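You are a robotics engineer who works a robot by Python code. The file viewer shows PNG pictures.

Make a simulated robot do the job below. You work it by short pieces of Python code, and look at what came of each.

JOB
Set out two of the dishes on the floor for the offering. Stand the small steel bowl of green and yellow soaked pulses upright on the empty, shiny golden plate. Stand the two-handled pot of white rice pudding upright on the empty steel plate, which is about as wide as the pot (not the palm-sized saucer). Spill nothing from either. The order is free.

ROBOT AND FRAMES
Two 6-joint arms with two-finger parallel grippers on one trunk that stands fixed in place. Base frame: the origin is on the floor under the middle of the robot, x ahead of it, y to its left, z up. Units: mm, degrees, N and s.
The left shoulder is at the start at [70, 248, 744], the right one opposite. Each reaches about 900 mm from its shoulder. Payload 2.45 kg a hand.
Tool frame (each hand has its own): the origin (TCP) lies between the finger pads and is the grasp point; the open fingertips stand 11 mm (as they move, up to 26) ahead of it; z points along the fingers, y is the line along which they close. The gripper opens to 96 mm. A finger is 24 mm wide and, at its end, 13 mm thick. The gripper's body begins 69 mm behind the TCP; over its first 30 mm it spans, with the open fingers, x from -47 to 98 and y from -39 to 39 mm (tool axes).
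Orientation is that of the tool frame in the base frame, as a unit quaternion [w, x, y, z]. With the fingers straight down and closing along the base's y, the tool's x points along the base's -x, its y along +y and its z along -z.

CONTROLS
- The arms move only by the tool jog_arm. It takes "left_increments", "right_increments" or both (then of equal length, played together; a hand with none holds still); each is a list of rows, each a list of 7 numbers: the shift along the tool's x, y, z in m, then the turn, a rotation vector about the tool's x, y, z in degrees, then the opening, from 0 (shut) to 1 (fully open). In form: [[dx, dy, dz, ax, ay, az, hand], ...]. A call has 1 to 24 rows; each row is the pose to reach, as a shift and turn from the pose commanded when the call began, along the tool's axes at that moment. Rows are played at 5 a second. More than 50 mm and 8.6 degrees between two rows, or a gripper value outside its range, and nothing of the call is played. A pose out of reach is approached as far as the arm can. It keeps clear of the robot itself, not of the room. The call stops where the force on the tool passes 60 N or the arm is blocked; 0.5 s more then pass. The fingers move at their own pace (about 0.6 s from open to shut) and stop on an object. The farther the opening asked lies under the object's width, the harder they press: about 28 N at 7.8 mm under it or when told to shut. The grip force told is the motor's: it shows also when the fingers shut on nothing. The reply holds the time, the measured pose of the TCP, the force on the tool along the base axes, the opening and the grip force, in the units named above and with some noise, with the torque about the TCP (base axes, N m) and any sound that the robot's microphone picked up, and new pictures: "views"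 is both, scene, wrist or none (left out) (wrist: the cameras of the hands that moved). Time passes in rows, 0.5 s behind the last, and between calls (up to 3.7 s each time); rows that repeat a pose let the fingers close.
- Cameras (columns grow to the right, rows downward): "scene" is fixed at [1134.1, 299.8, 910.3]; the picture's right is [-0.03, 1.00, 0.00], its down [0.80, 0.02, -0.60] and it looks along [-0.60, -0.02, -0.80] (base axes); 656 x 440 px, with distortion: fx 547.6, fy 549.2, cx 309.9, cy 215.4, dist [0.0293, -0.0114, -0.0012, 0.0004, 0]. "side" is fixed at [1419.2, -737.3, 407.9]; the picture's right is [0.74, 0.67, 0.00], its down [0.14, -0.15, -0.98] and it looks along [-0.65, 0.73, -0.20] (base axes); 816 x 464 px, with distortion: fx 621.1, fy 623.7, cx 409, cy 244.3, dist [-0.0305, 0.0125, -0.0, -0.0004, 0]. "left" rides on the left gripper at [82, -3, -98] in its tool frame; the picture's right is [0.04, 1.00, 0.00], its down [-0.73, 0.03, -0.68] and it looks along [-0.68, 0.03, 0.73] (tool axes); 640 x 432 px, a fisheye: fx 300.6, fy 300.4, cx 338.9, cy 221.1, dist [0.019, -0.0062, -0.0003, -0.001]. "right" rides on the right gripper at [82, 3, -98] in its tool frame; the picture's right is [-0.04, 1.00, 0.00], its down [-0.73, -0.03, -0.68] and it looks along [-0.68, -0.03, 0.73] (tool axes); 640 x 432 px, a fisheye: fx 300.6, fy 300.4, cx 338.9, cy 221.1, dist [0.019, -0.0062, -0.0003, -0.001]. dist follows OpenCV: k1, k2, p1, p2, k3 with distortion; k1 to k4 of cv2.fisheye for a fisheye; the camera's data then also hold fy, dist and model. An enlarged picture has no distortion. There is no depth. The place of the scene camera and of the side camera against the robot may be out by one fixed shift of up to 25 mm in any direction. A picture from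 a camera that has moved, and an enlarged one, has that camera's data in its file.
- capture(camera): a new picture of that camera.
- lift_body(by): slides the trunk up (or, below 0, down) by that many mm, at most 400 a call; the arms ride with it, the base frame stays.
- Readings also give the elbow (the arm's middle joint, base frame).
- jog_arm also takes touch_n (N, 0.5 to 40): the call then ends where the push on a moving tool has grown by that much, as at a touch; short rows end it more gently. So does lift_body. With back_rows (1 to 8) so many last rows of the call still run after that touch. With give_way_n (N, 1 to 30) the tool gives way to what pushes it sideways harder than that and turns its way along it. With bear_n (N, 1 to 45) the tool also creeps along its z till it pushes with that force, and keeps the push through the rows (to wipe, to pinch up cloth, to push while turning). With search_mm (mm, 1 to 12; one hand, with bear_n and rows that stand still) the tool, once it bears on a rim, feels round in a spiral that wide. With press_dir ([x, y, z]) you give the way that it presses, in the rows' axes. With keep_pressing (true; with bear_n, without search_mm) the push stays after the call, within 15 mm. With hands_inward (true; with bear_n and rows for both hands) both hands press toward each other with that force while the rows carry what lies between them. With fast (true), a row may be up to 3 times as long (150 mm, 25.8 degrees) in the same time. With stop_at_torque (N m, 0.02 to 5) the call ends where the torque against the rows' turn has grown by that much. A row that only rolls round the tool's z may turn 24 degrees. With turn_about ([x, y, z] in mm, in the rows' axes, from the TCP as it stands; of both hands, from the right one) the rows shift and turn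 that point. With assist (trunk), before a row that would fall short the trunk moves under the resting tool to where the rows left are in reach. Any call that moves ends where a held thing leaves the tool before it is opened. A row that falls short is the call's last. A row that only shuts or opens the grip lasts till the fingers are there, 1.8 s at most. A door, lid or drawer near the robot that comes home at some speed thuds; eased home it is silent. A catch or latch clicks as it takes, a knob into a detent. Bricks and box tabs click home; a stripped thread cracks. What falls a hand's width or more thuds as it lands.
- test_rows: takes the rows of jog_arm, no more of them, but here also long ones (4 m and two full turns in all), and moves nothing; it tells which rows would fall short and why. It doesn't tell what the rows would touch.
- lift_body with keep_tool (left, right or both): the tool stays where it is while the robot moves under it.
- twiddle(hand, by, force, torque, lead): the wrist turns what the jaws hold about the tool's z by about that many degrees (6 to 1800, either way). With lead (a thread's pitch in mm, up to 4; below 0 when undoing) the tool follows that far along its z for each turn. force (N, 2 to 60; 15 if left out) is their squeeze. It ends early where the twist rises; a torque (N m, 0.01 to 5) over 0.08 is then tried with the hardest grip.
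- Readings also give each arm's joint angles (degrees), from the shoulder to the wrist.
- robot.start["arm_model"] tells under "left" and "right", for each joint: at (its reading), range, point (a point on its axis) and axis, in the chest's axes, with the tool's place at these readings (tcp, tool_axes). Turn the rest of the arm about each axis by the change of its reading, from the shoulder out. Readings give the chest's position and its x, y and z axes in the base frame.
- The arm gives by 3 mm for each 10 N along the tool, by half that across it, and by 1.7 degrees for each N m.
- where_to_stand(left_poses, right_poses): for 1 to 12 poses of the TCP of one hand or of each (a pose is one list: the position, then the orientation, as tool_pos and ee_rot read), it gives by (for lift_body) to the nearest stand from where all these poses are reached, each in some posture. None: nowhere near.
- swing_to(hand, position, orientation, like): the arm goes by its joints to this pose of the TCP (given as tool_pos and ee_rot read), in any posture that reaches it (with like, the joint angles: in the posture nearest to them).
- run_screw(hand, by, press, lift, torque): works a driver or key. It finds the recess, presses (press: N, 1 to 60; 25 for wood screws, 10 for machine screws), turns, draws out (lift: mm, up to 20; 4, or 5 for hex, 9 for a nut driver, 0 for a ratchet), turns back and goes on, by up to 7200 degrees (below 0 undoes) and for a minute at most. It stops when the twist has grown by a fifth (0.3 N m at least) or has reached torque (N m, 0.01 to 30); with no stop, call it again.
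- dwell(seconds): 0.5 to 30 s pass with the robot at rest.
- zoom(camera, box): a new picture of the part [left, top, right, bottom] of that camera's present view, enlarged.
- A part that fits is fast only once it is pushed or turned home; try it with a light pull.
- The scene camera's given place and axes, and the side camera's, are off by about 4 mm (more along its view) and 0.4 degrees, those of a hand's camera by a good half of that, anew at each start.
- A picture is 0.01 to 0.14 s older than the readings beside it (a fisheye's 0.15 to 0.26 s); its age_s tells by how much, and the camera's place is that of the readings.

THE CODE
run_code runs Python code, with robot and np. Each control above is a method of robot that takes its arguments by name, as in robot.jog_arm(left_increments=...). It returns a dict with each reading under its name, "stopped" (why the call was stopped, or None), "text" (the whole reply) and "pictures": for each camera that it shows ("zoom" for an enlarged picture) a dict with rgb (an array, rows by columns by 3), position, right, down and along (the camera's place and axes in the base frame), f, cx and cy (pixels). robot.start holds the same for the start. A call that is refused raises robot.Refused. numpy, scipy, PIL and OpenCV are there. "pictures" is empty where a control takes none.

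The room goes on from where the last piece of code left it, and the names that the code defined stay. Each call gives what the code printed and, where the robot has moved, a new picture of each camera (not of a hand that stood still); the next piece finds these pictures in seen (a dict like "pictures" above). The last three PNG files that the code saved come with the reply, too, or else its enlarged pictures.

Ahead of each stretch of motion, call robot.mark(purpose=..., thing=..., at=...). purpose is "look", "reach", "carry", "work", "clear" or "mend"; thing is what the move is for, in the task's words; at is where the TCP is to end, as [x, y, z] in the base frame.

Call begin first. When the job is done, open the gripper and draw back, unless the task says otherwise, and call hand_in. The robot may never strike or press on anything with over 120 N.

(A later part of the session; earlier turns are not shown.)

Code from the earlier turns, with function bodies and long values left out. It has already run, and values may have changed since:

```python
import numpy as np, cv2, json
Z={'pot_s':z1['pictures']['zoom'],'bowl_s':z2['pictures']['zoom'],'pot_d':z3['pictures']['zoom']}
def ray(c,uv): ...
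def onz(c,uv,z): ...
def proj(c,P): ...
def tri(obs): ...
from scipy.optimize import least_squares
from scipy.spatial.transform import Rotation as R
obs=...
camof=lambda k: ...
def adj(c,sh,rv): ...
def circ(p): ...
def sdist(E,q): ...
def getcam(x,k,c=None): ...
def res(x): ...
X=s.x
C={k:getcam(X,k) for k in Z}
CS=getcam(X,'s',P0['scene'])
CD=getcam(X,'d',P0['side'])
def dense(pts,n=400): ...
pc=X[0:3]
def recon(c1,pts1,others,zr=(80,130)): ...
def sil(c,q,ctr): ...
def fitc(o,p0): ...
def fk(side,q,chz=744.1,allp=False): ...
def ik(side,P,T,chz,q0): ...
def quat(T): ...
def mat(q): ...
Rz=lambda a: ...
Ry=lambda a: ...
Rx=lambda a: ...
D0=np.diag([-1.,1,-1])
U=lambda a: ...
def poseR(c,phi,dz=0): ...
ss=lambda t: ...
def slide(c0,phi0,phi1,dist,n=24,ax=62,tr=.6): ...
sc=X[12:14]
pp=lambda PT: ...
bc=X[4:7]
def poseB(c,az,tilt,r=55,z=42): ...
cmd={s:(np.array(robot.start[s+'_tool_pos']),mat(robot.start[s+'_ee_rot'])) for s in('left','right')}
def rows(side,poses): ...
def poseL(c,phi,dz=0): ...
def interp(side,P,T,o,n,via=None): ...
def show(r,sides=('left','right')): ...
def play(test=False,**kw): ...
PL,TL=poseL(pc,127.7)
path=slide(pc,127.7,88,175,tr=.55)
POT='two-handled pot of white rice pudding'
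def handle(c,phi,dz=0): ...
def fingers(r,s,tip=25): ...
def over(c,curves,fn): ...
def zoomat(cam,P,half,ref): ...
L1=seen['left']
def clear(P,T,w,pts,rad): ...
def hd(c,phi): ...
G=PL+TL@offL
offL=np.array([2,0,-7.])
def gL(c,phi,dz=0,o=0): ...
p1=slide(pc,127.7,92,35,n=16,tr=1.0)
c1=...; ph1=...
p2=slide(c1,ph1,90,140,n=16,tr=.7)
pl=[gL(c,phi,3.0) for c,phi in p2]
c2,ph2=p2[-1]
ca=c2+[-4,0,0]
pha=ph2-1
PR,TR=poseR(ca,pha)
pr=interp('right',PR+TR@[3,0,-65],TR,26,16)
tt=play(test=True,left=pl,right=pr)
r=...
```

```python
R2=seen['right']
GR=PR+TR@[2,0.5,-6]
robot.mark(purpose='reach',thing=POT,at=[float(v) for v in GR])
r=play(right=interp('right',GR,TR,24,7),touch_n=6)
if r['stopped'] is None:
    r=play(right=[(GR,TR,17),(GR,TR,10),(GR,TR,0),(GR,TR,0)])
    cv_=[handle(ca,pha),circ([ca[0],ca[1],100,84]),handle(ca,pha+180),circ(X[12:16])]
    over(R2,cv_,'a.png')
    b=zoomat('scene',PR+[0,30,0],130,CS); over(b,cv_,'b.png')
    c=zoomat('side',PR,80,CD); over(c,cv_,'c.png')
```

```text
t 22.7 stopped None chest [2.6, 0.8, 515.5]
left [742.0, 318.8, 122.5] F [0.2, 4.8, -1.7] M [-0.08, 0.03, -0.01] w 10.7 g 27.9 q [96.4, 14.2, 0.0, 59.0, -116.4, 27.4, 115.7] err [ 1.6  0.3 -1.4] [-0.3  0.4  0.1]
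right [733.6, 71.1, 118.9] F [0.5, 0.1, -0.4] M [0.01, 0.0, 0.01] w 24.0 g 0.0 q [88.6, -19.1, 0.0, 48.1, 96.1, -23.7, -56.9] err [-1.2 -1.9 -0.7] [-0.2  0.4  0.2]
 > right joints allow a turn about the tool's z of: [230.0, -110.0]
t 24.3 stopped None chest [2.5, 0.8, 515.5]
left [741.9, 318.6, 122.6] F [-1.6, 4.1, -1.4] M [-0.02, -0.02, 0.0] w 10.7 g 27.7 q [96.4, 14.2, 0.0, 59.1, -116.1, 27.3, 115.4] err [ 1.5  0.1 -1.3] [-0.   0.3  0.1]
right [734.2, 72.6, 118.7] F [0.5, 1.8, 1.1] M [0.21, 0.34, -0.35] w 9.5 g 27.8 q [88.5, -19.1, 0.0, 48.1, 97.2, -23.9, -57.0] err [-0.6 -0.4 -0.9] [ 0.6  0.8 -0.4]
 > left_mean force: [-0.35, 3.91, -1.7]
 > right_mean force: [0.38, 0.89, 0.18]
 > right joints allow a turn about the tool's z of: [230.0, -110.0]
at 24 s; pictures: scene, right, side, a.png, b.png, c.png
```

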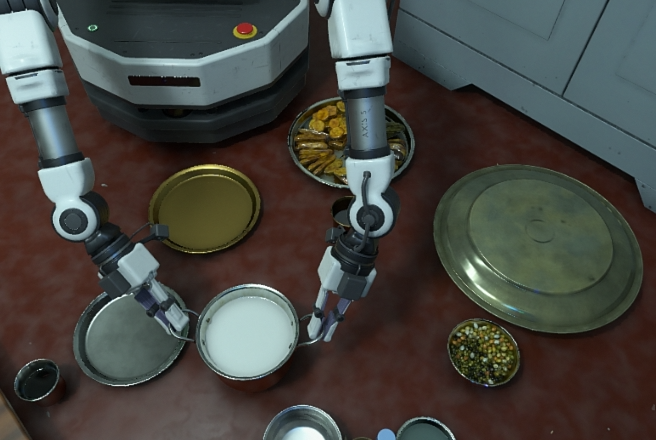

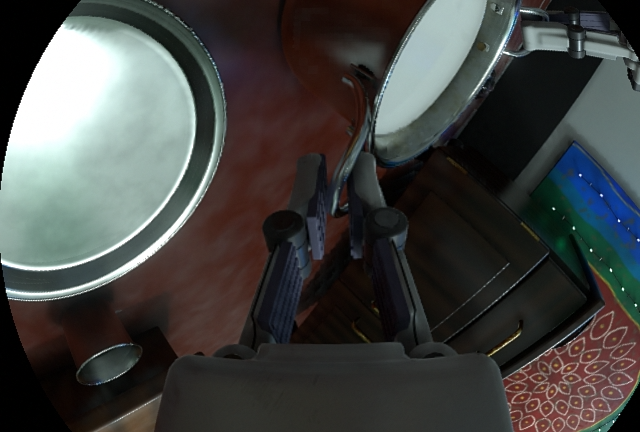

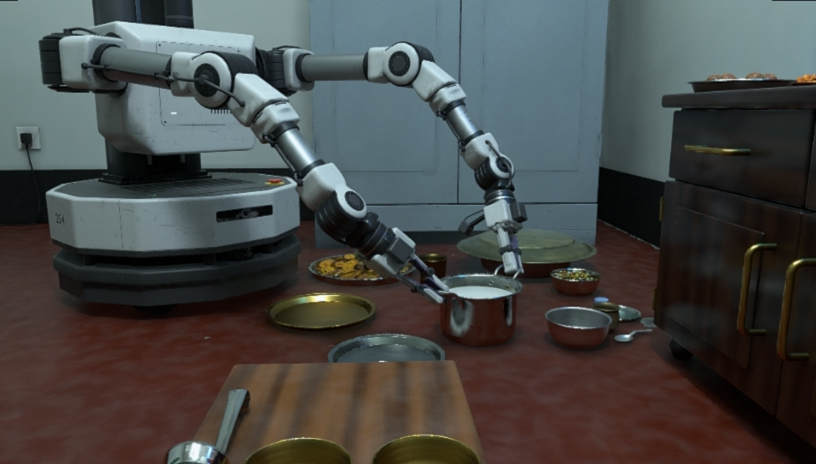

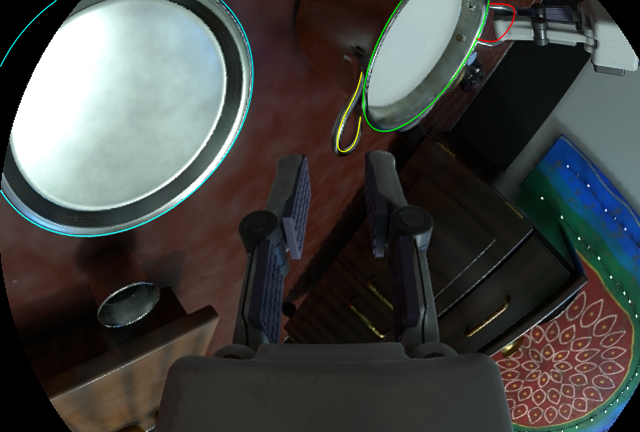

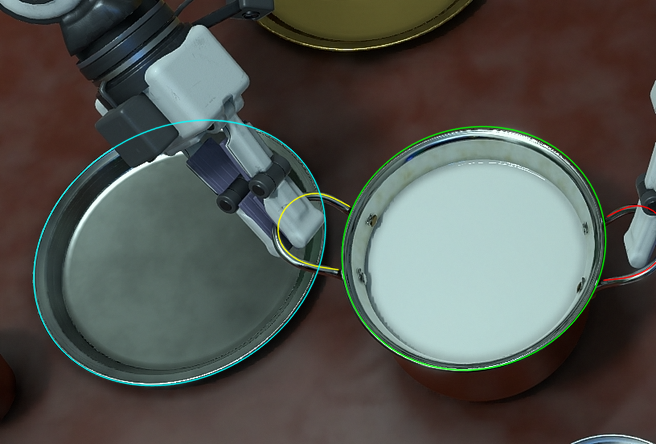

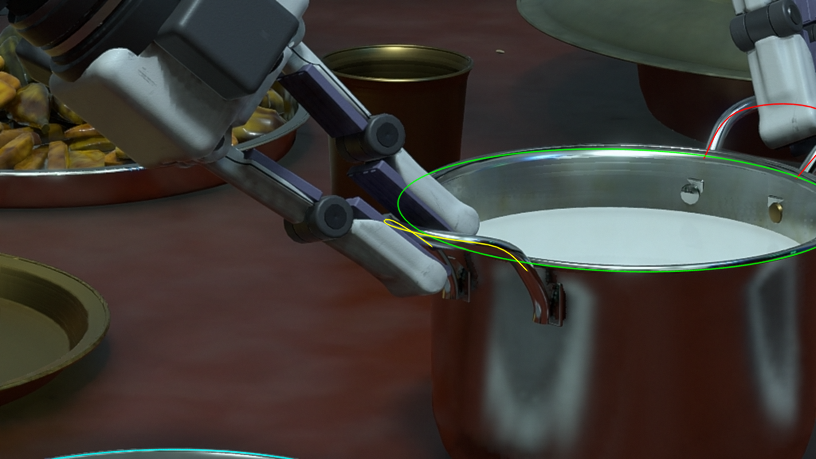

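```python
g0={s:cmd[s] for s in cmd}
def both(ds,dzr=2.0):
    return dict(left=[(g0['left'][0]+d,g0['left'][1],0) for d in ds],right=[(g0['right'][0]+d+[0,0,dzr],g0['right'][1],0) for d in ds])
D=np.r_[sc-(ca[:2]+[0.5,-0.5]),0]; print(D)
up=[np.array([-3,-12,0])*ss(i/7)**2+np.array([0,0,42])*ss(i/7) for i in range(1,8)]
go=[up[-1]+(D+[0,0,36]-up[-1])*ss(i/17) for i in range(1,18)]
tt=play(test=True,**both(up+go)); print(tt)
if 'every row' in tt:
    robot.mark(purpose='carry',thing=POT,at=[float(v) for v in g0['left'][0]+D])
    r=play(**both(up))
    W=-(r['left_force'][2]+r['right_force'][2]); print('W',W)
    if r['stopped'] is None and r['left_gripper_width']>7 and r['right_gripper_width']>6 and abs(r['left_force'][2]-r['right_force'][2])<.5*W and W>5:
        r=play(**both(go))
        cc=np.r_[sc,0]
        cv_=[handle(cc,pha,36),circ([cc[0],cc[1],136,84]),handle(cc,pha+180,36),circ(X[12:16])]
        b=zoomat('scene',cc+[0,0,80],110,CS); over(b,cv_,'b.png')
        c=zoomat('side',cc+[0,0,80],100,CD); over(c,cv_,'c.png')
```

```text
[ -31.2 -215.9    0. ]
every row is in reach
t 26.2 stopped None chest [3.3, -0.4, 515.3]
left [736.1, 306.2, 164.5] F [-1.9, 1.9, -8.6] M [-0.05, 0.01, -0.17] w 10.7 g 27.7 q [103.5, 13.8, 0.0, 66.7, -117.0, 25.6, 115.6] err [-1.3 -0.3 -1.4] [-0.1  0.5 -0.1]
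right [731.5, 58.5, 162.1] F [1.5, -3.3, -7.2] M [0.13, 0.18, -0.26] w 8.8 g 28.3 q [97.1, -19.2, 0.0, 58.7, 103.3, -26.3, -62.2] err [-0.3 -2.5 -1.5] [ 0.   0.5 -0.3]
 > left joints allow a turn about the tool's z of: [290.0, -50.0]
 > right joints allow a turn about the tool's z of: [230.0, -110.0]
W 15.8
t 30.1 stopped None chest [2.8, -0.8, 515.8]
left [710.1, 100.8, 159.1] F [-2.1, 4.7, -8.2] M [-0.02, -0.04, -0.24] w 10.7 g 27.8 q [106.4, -9.5, 0.0, 77.3, -77.8, 17.4, 97.4] err [ 0.9 -1.9 -0.8] [ 0.1  0.3 -0.3]
right [701.7, -144.6, 156.7] F [0.6, -4.7, -7.6] M [0.16, 0.19, -0.17] w 8.8 g 28.3 q [102.3, 2.3, 0.0, 76.8, 100.4, -37.9, -82.1] err [-1.9 -1.8 -0.9] [ 0.4  0.7 -0.2]
 > left joints allow a turn about the tool's z of: [270.0, -70.0]
 > right joints allow a turn about the tool's z of: [250.0, -90.0]
at 30 s; pictures: scene, right, left, side, b.png, c.png
```

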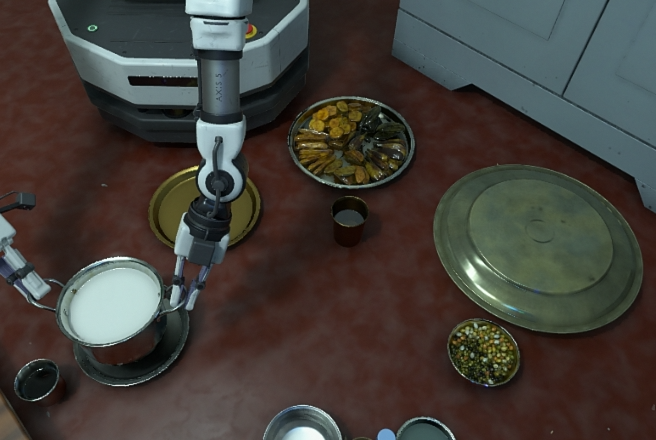

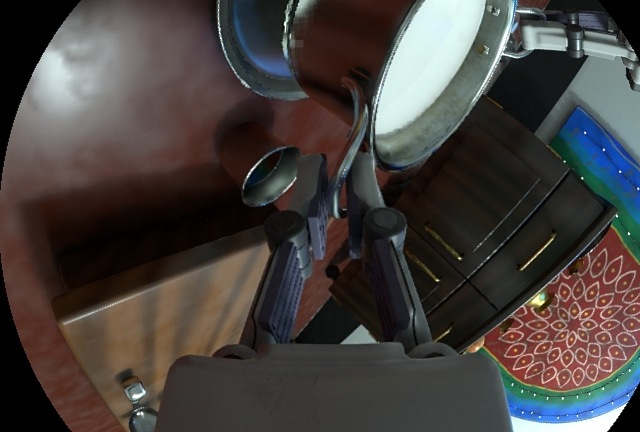

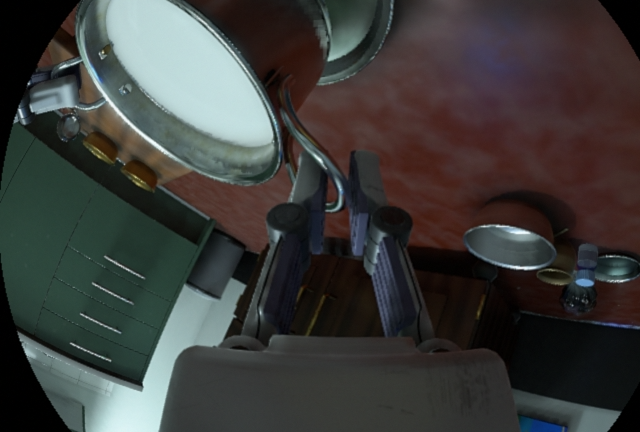

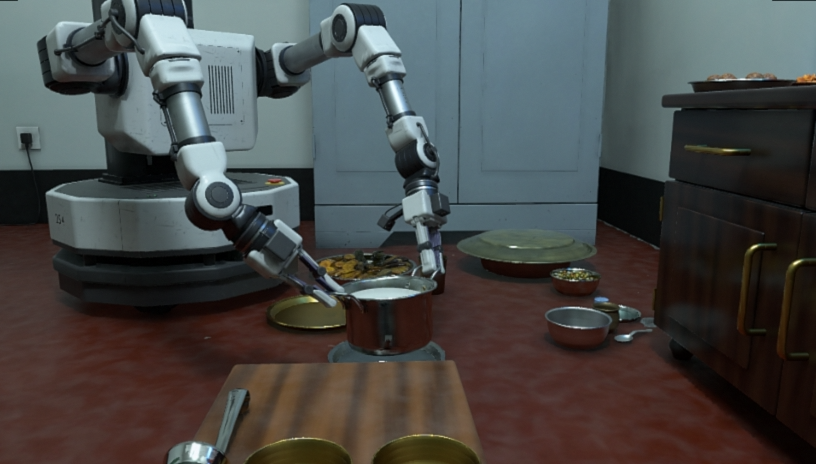

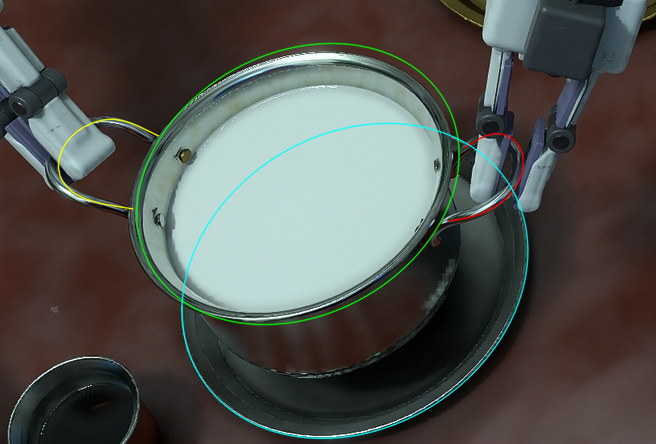

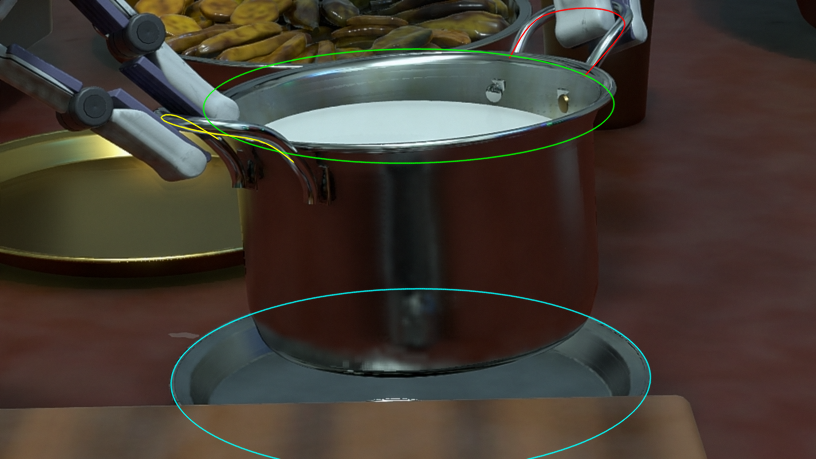

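```python
def tcirc(p,rad):
    Rm=R.from_rotvec(np.radians([p[3],p[4],0])).as_matrix(); return circ([0,0,0,rad])@Rm.T+p[:3],Rm
def fitt(o,p0,rad):
    f=lambda p:[sdist(proj(c,tcirc(p,rad)[0]),q) for c,pts in o for q in pts]
    s=least_squares(f,p0,diff_step=1e-4); return s.x,s.fun
p,f=fitt([(b,[(322,52),(131,222),(455,152),(255,321)]),(c,[(616,88),(470,55),(370,153)]),(seen['left'],[(76,22),(283,152),(243,185)]),(seen['right'],[(370,138),(393,170)])],[711,-20,136,.1,-5],84)
print(p,f)
E,Rm=tcirc(p,84); base=p[:3]-100*Rm[:,2]; print('base centre',base,'plate',sc)
B=circ([0,0,-95,71])@Rm.T+p[:3]
over(b,[E,B],'b.png'); over(c,[E,B],'c.png')
print('plate floor radius',fitc([(C['steel_r'],[(325,188),(176,350),(487,355),(333,512)]),(C['steel_s'],[(355,82),(158,262)])],[711,-20,2,80]))
```

```text
[713.1 -21.3 137.4   0.3  -4.6] [-0.3 -0.4  0.7  0.5  0.1  0.6 -1.2  0.1  0.1 -1.2  1.8  0.7]
base centre [721.1 -20.7  37.7] plate [710.7 -20.3]
plate floor radius (array([709.7, -21. ,   4.1,  80. ]), np.float64(2.1100308730980206))
at 30 s; pictures: b.png, c.png
```

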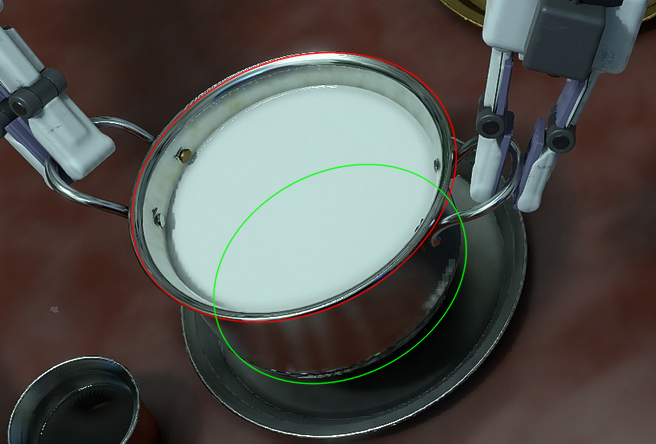

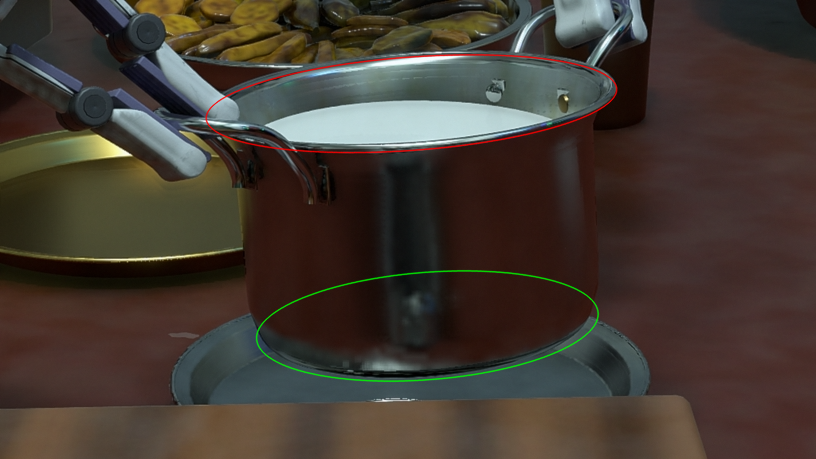

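```python
g1={s:cmd[s] for s in cmd}; piv=np.array([711.8,-21,153.])
def low(s):
    Rr=Ry(4*ss(s/.7)); d=np.array([-4.5*ss(s/.6),0.5*s,-36*(1-(1-ss(s))**1.3)])
    return {k:(piv+Rr@(g1[k][0]-piv)+d,Rr@g1[k][1],0) for k in g1}
st=[low(i/12) for i in range(1,13)]
r=play(left=[s['left'] for s in st],right=[s['right'] for s in st])
cv_=[handle(cc,pha,2),circ([cc[0],cc[1],102,84]),handle(cc,pha+180,2),circ(X[12:16])]
b=zoomat('scene',cc+[0,0,60],110,CS); over(b,cv_,'b.png')
c=zoomat('side',cc+[0,0,70],100,CD); over(c,cv_,'c.png')
```

```text
t 32.7 stopped None chest [3.9, -0.6, 515.6]
left [706.9, 101.7, 126.9] F [1.2, 3.2, -1.6] M [0.01, 0.12, -0.27] w 10.7 g 27.8 q [101.6, -8.9, 0.0, 72.0, -92.2, 17.1, 111.9] err [ 1.7 -1.5  2.9] [-0.  -0.1 -0.3]
right [698.7, -146.1, 124.7] F [2.4, -2.8, -1.4] M [0.12, 0.18, -0.09] w 8.3 g 28.2 q [97.8, 2.1, 0.0, 71.3, 93.9, -37.1, -73.8] err [-0.7 -3.8  2.5] [ 0.2  0.6 -0.2]
 > left joints allow a turn about the tool's z of: [280.0, -60.0]
 > right joints allow a turn about the tool's z of: [240.0, -100.0]
at 33 s; pictures: scene, right, left, side, b.png, c.png
```

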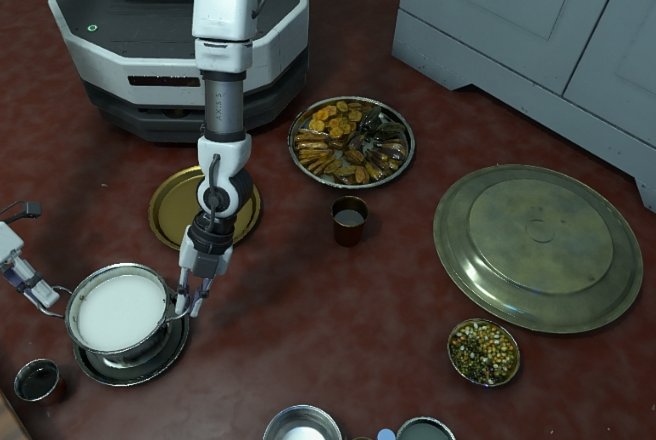

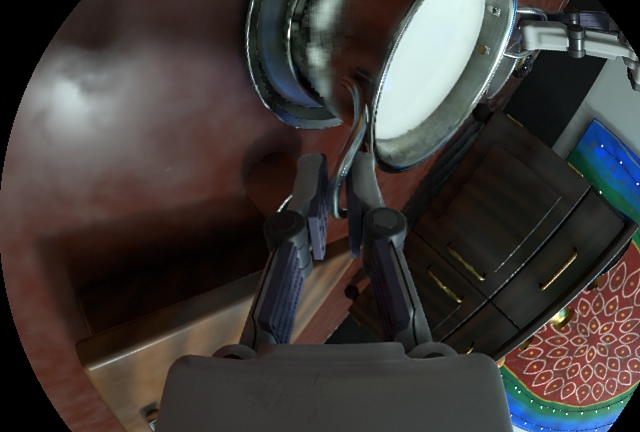

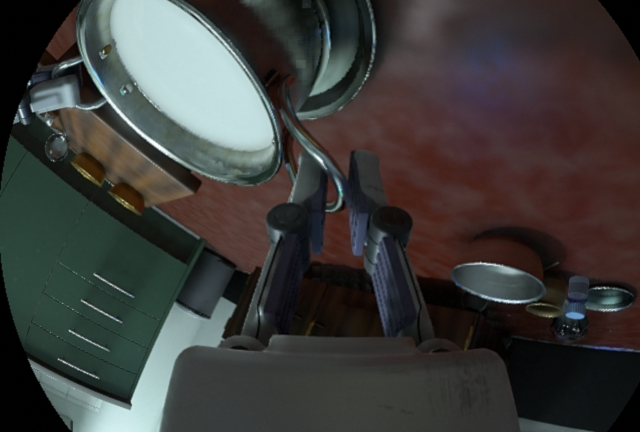

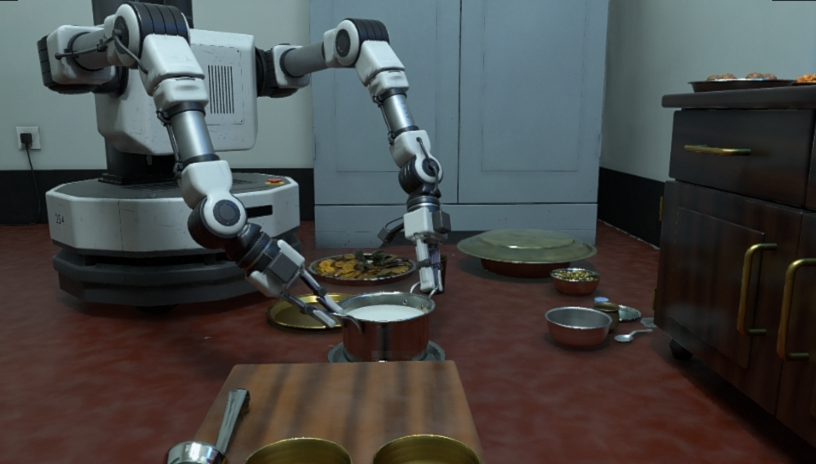

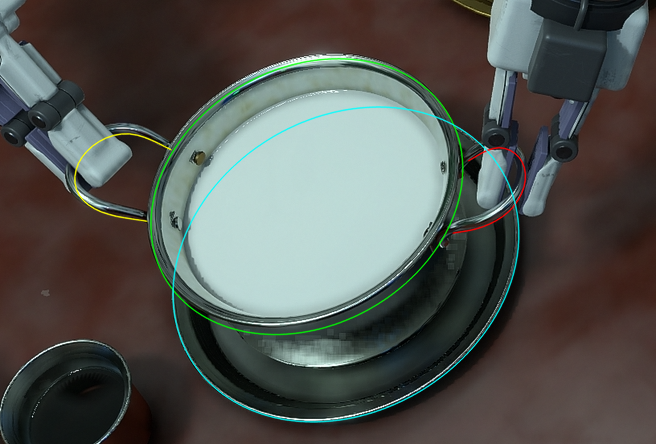

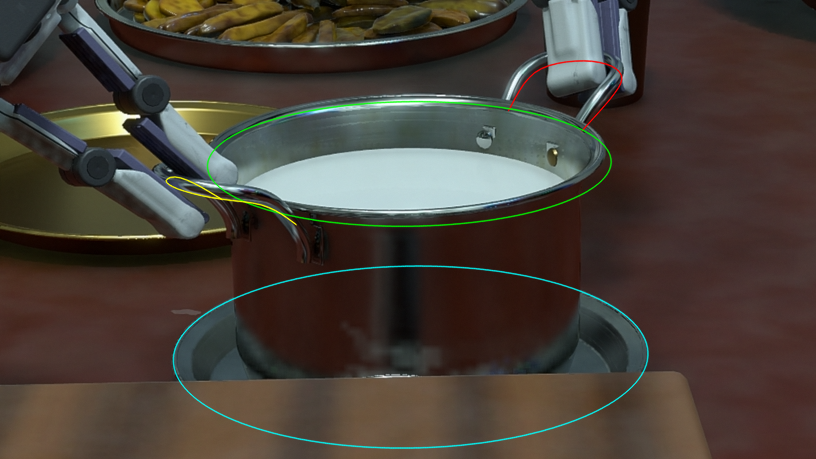

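```python
p,f=fitt([(b,[(335,53),(147,218),(461,158),(272,326)]),(c,[(606,150),(425,95),(385,215)]),(seen['left'],[(76,22),(283,152),(243,185)]),(seen['right'],[(371,138),(394,171)])],[711,-20,104,.1,-1],84)
E,Rm=tcirc(p,84); print(p,f,'base',p[:3]-100*Rm[:,2])
a=Z['bowl2_l']; over(a,[circ(X[4:8]),circ([bc[0],bc[1],35,55])],'a.png')
pf=fitc([(CS,[(433,228),(644,265),(515,164),(560,333)]),(C['pot_d'],[(79,66),(666,86),(440,137)]),(L1,[(580,114),(423,200),(470,139)])],[530,716,62,189]); print(pf)
b=zoomat('scene',bc+[-50,0,0],80,CS); over(b,[circ(X[4:8]),circ(pf[0])],'b.png')
print('platter top',fitc([(CS,[(469,225),(613,247),(528,179),(558,290)]),(C['pot_d'],[(574,45),(400,73)]),(L1,[(570,199),(470,245)])],[530,716,90,130]))
```

```text
[708.1 -20.5 104.7  -0.3  -0.4] [ 0.4 -2.4  0.9  0.7 -0.8 -1.1  1.   2.4 -0.3  2.4  0.5  2.2] base [708.8 -21.    4.7]
(array([529.9, 713.5,  62.4, 189.4]), np.float64(3.2343733428851906))
platter top (array([528.4, 715.2,  86.4, 130.4]), np.float64(4.4964068486617))
at 33 s; pictures: a.png, b.png
```

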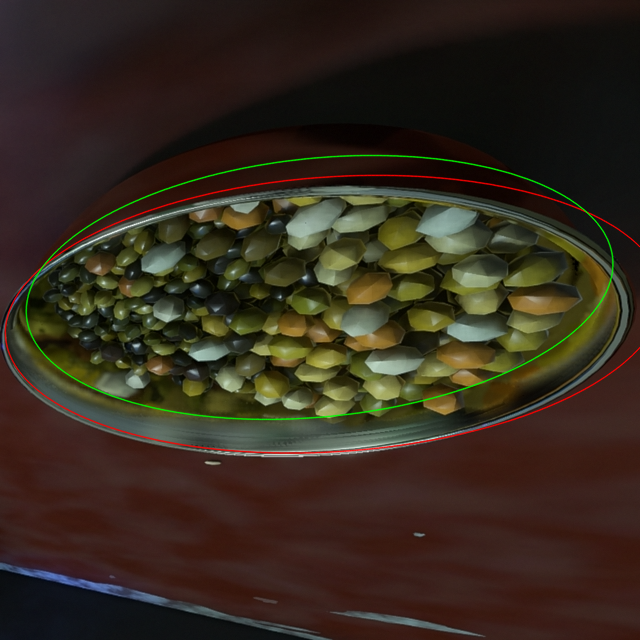

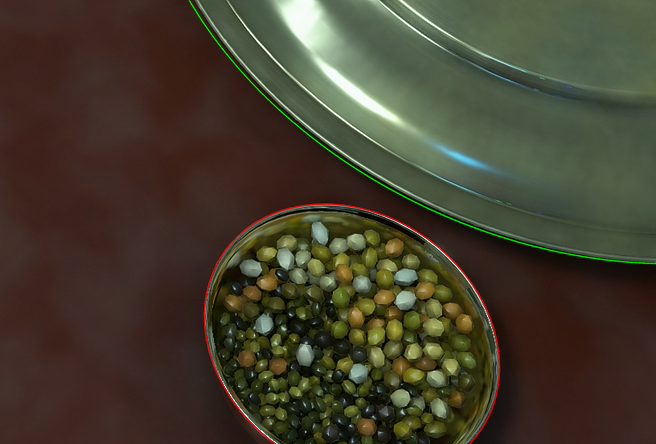

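```python
bf=fitc([(C['bowl_s'],obs['bowl']['bowl_s']),(C['pot_d'],obs['bowl']['pot_d']),(Z['bowl2_l'],[(340,186),(634,310),(290,457),(1,325)])],X[4:8]); print(bf)
bc=(bf[0][:3]+X[4:7])/2
FL=Rz(180)
def poseB(c,az,al,be,depth=19,rr=56.0):
    T=Rz(az-90)@Rx(al)@Ry(-be)@D0@FL
    lat=Rz(az-90)@[1,0,0]; cb,sb=np.cos(np.radians(be)),np.sin(np.radians(be))
    mid=(-12/cb+depth*sb+12*cb)/2
    return np.array(c)-rr*U(az)-mid*lat+(depth-26)*T[:,2],T
def platter_pts():
    return np.concatenate([circ([529.5,714.5,z,rr]) for rr,z in((190,63),(170,70),(150,80),(130,88),(100,88),(70,88))])
PP=platter_pts()
def boxd(P,T,lo,hi,pts):
    q=(pts-P)@T; return np.min(np.linalg.norm(np.maximum(np.maximum(np.array(lo)-q,q-np.array(hi)),0),axis=1))
for az,al,be in((40,26,0),(50,22,15),(55,20,22),(60,18,28),(65,17,30),(70,16,32),(75,15,35),(85,15,35)):
    P,T=poseB(bc,az,al,be); q,e=ik('left',P,T,516,[80,25,0,35,10,-20,90])
    print(az,al,be,P,q,round(e,1),'clear',[round(boxd(P,T,*bx,PP)) for bx in(([-16,-36,-70],[16,36,-15]),([-47,-39,-140],[98,39,-69]),([-75,-30,-130],[-40,30,-80]))])
```

```text
(array([748.2, 586.6,  47.1,  58.7]), np.float64(3.6417046068553063))
40 26 0 [702.2 549.3  52.6] [ 81.3  22.    0.   36.2 -13.5 -21.6 120.5] 0.0 clear [32, 35, 35]
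50 22 15 [706.8 544.9  52.6] [ 81.1  25.    0.   36.4  22.9 -20.8  93.5] 0.0 clear [35, 26, 21]
55 20 22 [709.7 542.6  52.4] [ 80.6  26.2   0.   36.8  40.2 -21.3  81.4] 0.0 clear [35, 21, 15]
60 18 28 [713.  540.3  52.2] [ 80.   26.9   0.   37.2  54.7 -22.   72.5] 0.0 clear [35, 19, 7]
65 17 30 [717.1 537.7  52.1] [ 80.2  26.4   0.   38.   58.2 -20.1  73.9] 0.0 clear [36, 22, 9]
70 16 32 [721.3 535.5  52. ] [ 80.2  25.8   0.   38.7  62.6 -18.   74.6] 0.0 clear [37, 23, 9]
75 15 35 [725.7 533.6  51.8] [ 80.2  25.4   0.   39.8  73.3 -16.   69. ] 0.0 clear [38, 22, 8]
85 15 35 [735.4 530.7  51.8] [80.  22.9  0.  38.9 61.  -8.6 90.9] 0.0 clear [45, 28, 15]
at 33 s; pictures: none, as the robot has not moved
```

```python
AZ,ALB,BEB=65,16,26
PB,TB=poseB(bc,AZ,ALB,BEB); qB,e=ik('left',PB,TB,516,[80,25,0,35,40,-20,80]); print(PB,qB,e)
PBpre=PB-45*TB[:,2]+[0,0,15]; qP,e=ik('left',PBpre,TB,516,qB); print(PBpre,qP,e)
gc=X[8:10]
q=qB
for s in np.linspace(0,1,9):
    cpos=(1-s)**2*bc[:2]+2*s*(1-s)*np.array([700,250])+s*s*gc
    P,T=poseB([cpos[0],cpos[1],bc[2]+50],AZ+(-55-AZ)*s,ALB,BEB); q,e=ik('left',P,T,516,q); print(round(s,2),cpos,P,q,round(e,1))
gl,gr=cmd['left'],cmd['right']
def rel(g,back,end):
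    P,T=g; o=[(P+[0,0,-1],T,w) for w in(10,16,23)]
    via=P-back*T[:,2]
    for i in range(1,9):
        s=ss(i/8); o.append(((1-s)**2*P+2*s*(1-s)*via+s*s*end,T,23-2*s))
    return o
pl=rel(gl,45,gl[0]-65*gl[1][:,2]+[0,15,0]); pr=rel(gr,80,gr[0]-120*gr[1][:,2]+[0,0,40])
tt=play(test=True,left=pl,right=pr); print(tt)
if 'every row' in tt:
    robot.mark(purpose='clear',thing=POT,at=[float(v) for v in pl[-1][0]])
    r=play(left=pl[:3],right=pr[:3])
    if r['stopped'] is None: r=play(left=pl[3:],right=pr[3:])
    qa=np.array(r['left_joint angles'])
    for s in np.linspace(0,1,9): print(fk('left',qa+(qP-qa)*s,516)[0])
```

```text
[717.6 537.5  52.4] [ 79.4  25.5   0.   34.3  40.8 -22.   92.3] 6.464268982762014e-13
[695.  535.7 106.2] [ 94.8  29.1   0.   56.8  46.4 -13.9  78.7] 2.462971036293788e-13
0.0 [747.4 587.3] [717.6 537.5 102.4] [ 90.2  27.3   0.   46.9  37.4 -18.6  90.9] 0.0
0.12 [732.1 505.4] [690.4 465.  102.4] [ 97.1  25.8   0.   64.3  63.9 -16.2  50.2] 0.0
0.25 [709.9 428.5] [659.2 400.3 102.4] [100.9  23.9   0.   75.6  78.  -18.7  23. ] 0.0
0.38 [680.7 356.5] [624.4 342.3 102.4] [103.1  21.4   0.   83.9  81.7 -21.9   6.6] 0.0
0.5 [644.6 289.4] [586.6 290.3 102.4] [104.5  18.3   0.   90.4  80.9 -24.7  -4.8] 0.0
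0.62 [601.6 227.2] [545.8 243.1 102.4] [105.3  14.2   0.   96.   78.6 -26.9 -14.1] 0.0
0.75 [551.7 169.9] [501.9 199.7 102.4] [105.9   9.    0.  100.9  76.7 -28.5 -22.8] 0.0
0.88 [494.9 117.6] [454.5 159.2 102.4] [106.3   2.2   0.  105.7  76.2 -29.8 -31.8] 0.0
1.0 [431.1  70.1] [402.8 120.9 102.4] [106.6  -6.7   0.  110.4  78.  -31.  -41.5] 0.0
every row is in reach
t 35.1 stopped None chest [3.6, -0.6, 515.4]
left [707.2, 100.8, 123.1] F [0.6, -0.7, 0.0] M [0.02, -0.02, -0.01] w 23.5 g 0.0 q [101.0, -8.9, 0.0, 71.2, -93.8, 16.9, 113.9] err [ 2.  -2.4  0.1] [0.  0.2 0. ]
right [698.2, -144.2, 119.6] F [-0.3, 0.3, -0.6] M [0.02, 0.01, 0.04] w 22.5 g 0.2 q [97.2, 1.9, 0.0, 71.0, 94.5, -37.1, -74.5] err [-1.2 -1.9 -1.6] [ 0.2  0.4 -0. ]
 > left_mean force: [0.04, 0.08, 0.59]
 > right_mean force: [0.27, 0.11, -0.04]
 > left joints allow a turn about the tool's z of: [280.0, -60.0]
 > right joints allow a turn about the tool's z of: [240.0, -100.0]
t 37.4 stopped None chest [3.4, -0.7, 515.4]
left [679.3, 138.1, 178.7] F [-0.7, 0.1, 0.3] M [-0.03, 0.01, -0.03] w 20.3 g 0.1 q [111.5, -5.6, 0.0, 85.7, -84.1, 18.9, 100.5] err [ 0.9 -1.6 -0.5] [0.  0.1 0. ]
right [648.7, -215.4, 245.3] F [-1.1, 0.1, 0.3] M [-0.03, 0.02, 0.02] w 22.5 g 0.1 q [118.4, 13.3, 0.0, 94.2, 85.9, -35.7, -78.1] err [-0.7 -2.5 -0. ] [ 0.2  0.4 -0. ]
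 > left joints allow a turn about the tool's z of: [270.0, -70.0]
 > right joints allow a turn about the tool's z of: [250.0, -90.0]
[677.7 139.1 182.4]
[713.5 189.6 181. ]
[735.1 248.  175. ]
[742.7 308.  164.4]
[739.  364.6 150.5]
[728.2 414.8 135.4]
[715.  458.4 121.4]
[703.3 497.5 111. ]
[695.  535.7 106.2]
at 37 s; pictures: scene, right, left, side
```

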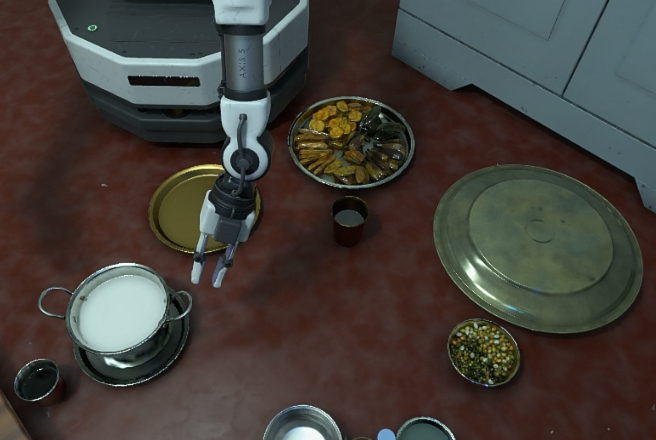

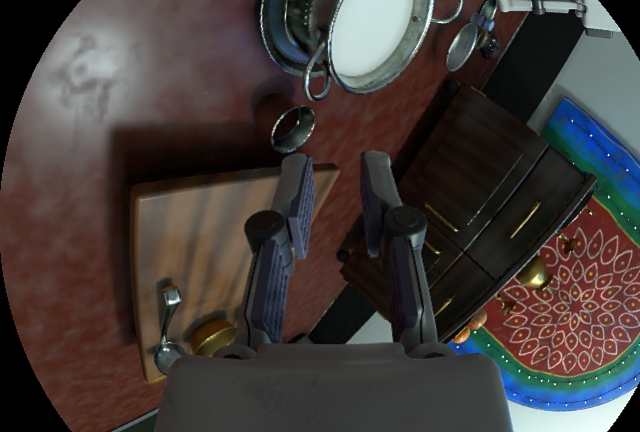

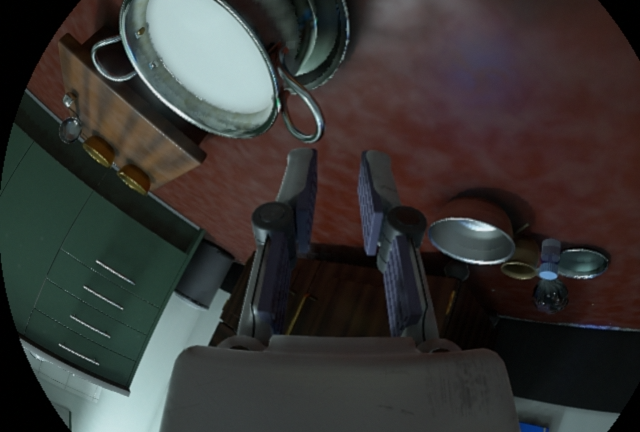

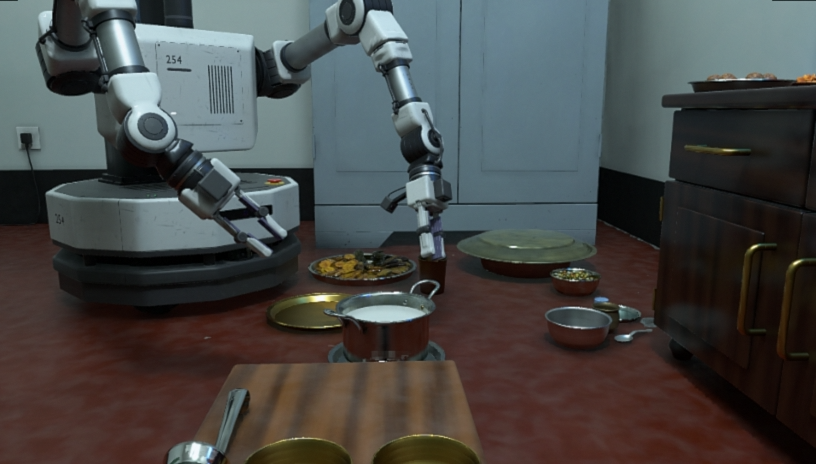

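```python
BOWL='small steel bowl of green and yellow soaked pulses'
robot.mark(purpose='reach',thing=BOWL,at=[float(v) for v in PB])
r=robot.swing_to(hand='left',position=[float(v) for v in PBpre],orientation=[float(v) for v in quat(TB)],like=[float(v) for v in qP])
cmd['left']=(PBpre,TB); show(r)
lc=robot.capture(camera='left')['pictures']['left']
cv_=[circ(np.r_[bc,59.2]),circ(pf[0])]+fingers(r,'left')
a=zoomat('left',bc,95,lc); over(a,cv_,'a.png')
b=zoomat('scene',PB+[0,20,20],75,CS); over(b,cv_,'b.png')
c=zoomat('side',PB+[0,20,10],55,CD); over(c,cv_,'c.png')
print(play(test=True,left=[(PB-20*TB[:,2],TB,20),(PB,TB,20),(PB+3*TB[:,2],TB,20)]))
```

```text
t 40.3 stopped None chest [2.7, 0.5, 515.9]
left [694.2, 535.4, 106.5] F [-1.2, -0.6, 0.7] M [0.0, -0.04, 0.01] w 20.3 g 0.1 q [95.5, 29.4, 0.0, 57.3, 45.6, -14.2, 79.0] err [-0.8 -0.3  0.3] [-0.5  0.4 -0.3]
right [648.8, -215.1, 245.5] F [1.1, 0.0, -1.1] M [-0.01, 0.0, 0.0] w 22.5 g 0.1 q [118.3, 13.3, 0.0, 94.2, 85.9, -35.8, -78.0] err [-0.6 -2.2  0.2] [ 0.2  0.4 -0. ]
every row is in reach
at 40 s; pictures: scene, left, side, a.png, b.png, c.png
```

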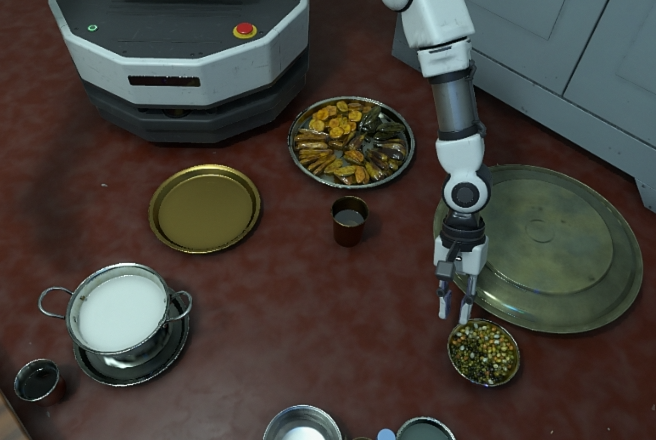

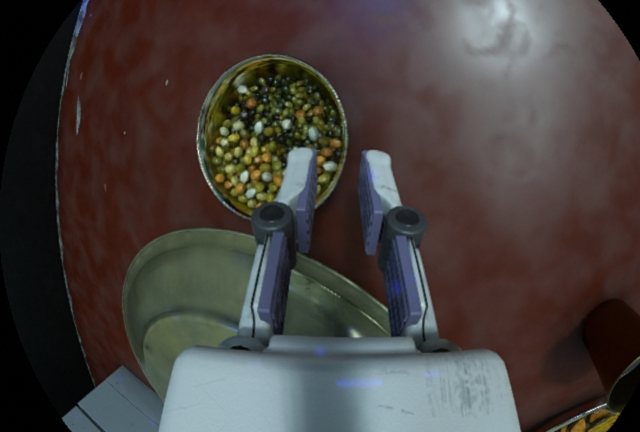

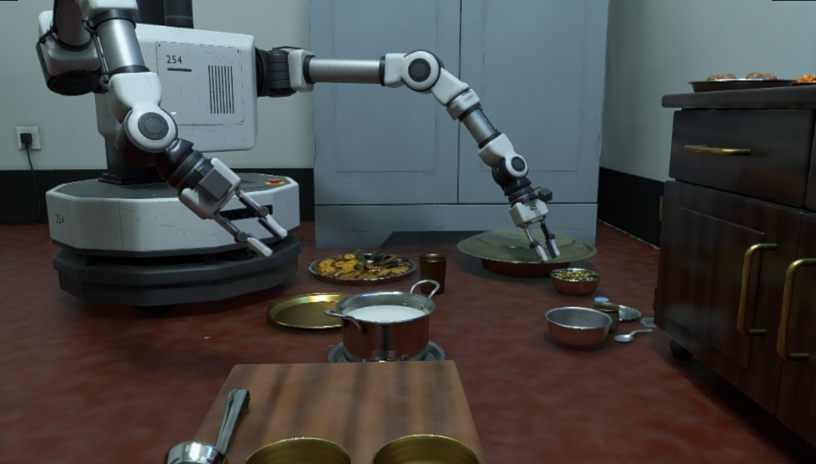

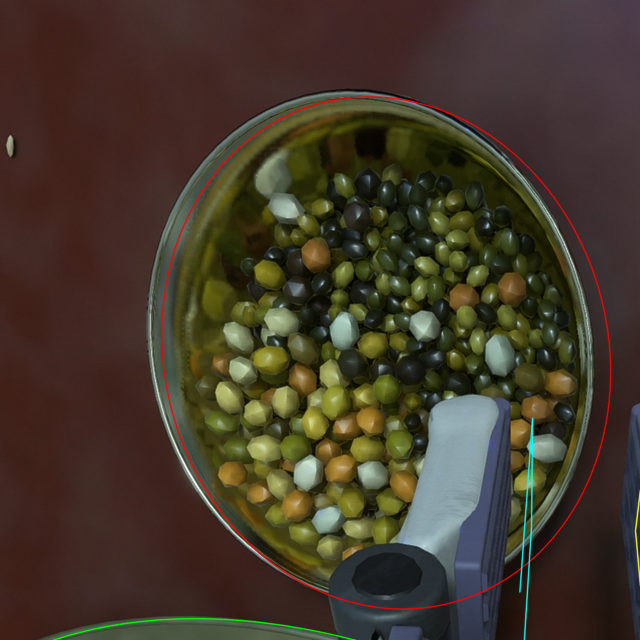

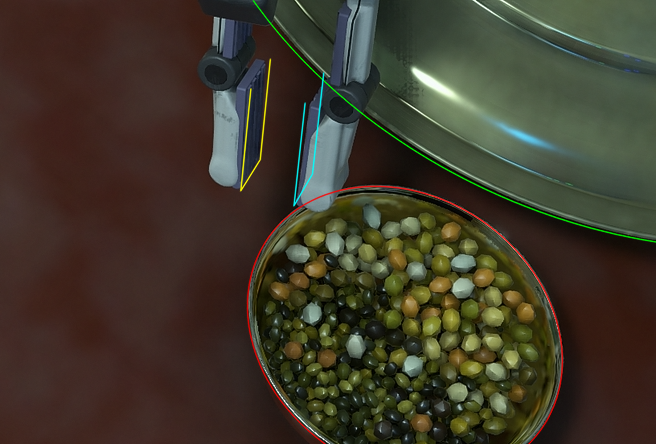

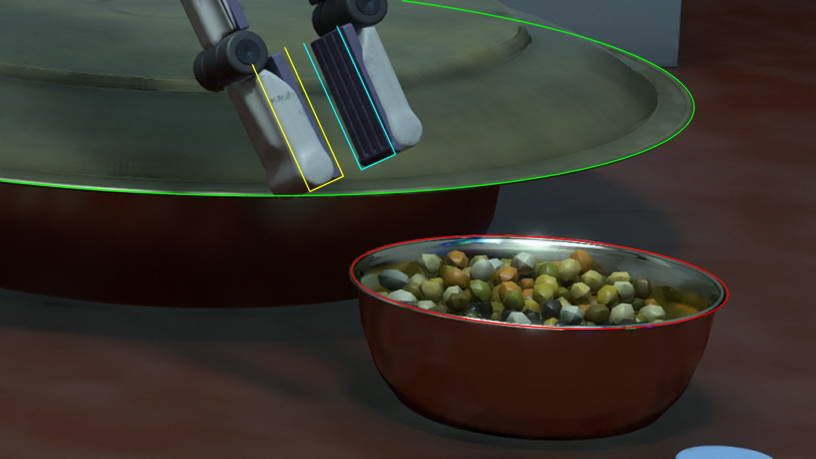

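```python
bc=np.array([747.0,588.3,45.8])
PB,TB=poseB(bc,AZ,ALB,BEB)
r=play(left=interp('left',PB,TB,17,9,via=PB-32*TB[:,2]),touch_n=3)
cv_=[circ(np.r_[bc,59.2])]+fingers(r,'left')
a=zoomat('left',PB+10*TB[:,2],80,robot.capture(camera='left')['pictures']['left']); over(a,cv_[:1],'a.png')
b=zoomat('scene',PB+[0,20,20],75,CS); over(b,cv_,'b.png')
c=zoomat('side',PB+[0,20,0],55,CD); over(c,cv_,'c.png')
```

```text
t 43.5 stopped None chest [2.7, 0.5, 515.9]
left [717.5, 539.2, 51.4] F [-0.2, 0.4, 0.1] M [0.01, -0.03, 0.0] w 17.5 g 0.0 q [80.2, 25.8, 0.0, 35.4, 41.0, -21.6, 91.8] err [ 0.3  0.7 -0.4] [0.1 0.2 0.2]
right [648.8, -215.1, 245.5] F [-0.3, 0.0, 0.5] M [0.02, -0.01, 0.0] w 22.5 g 0.0 q [118.4, 13.3, 0.0, 94.2, 85.9, -35.8, -78.0] err [-0.6 -2.2  0.2] [ 0.2  0.4 -0. ]
 > left joints allow a turn about the tool's z of: [260.0, -80.0]
at 44 s; pictures: scene, left, side, a.png, b.png, c.png
```

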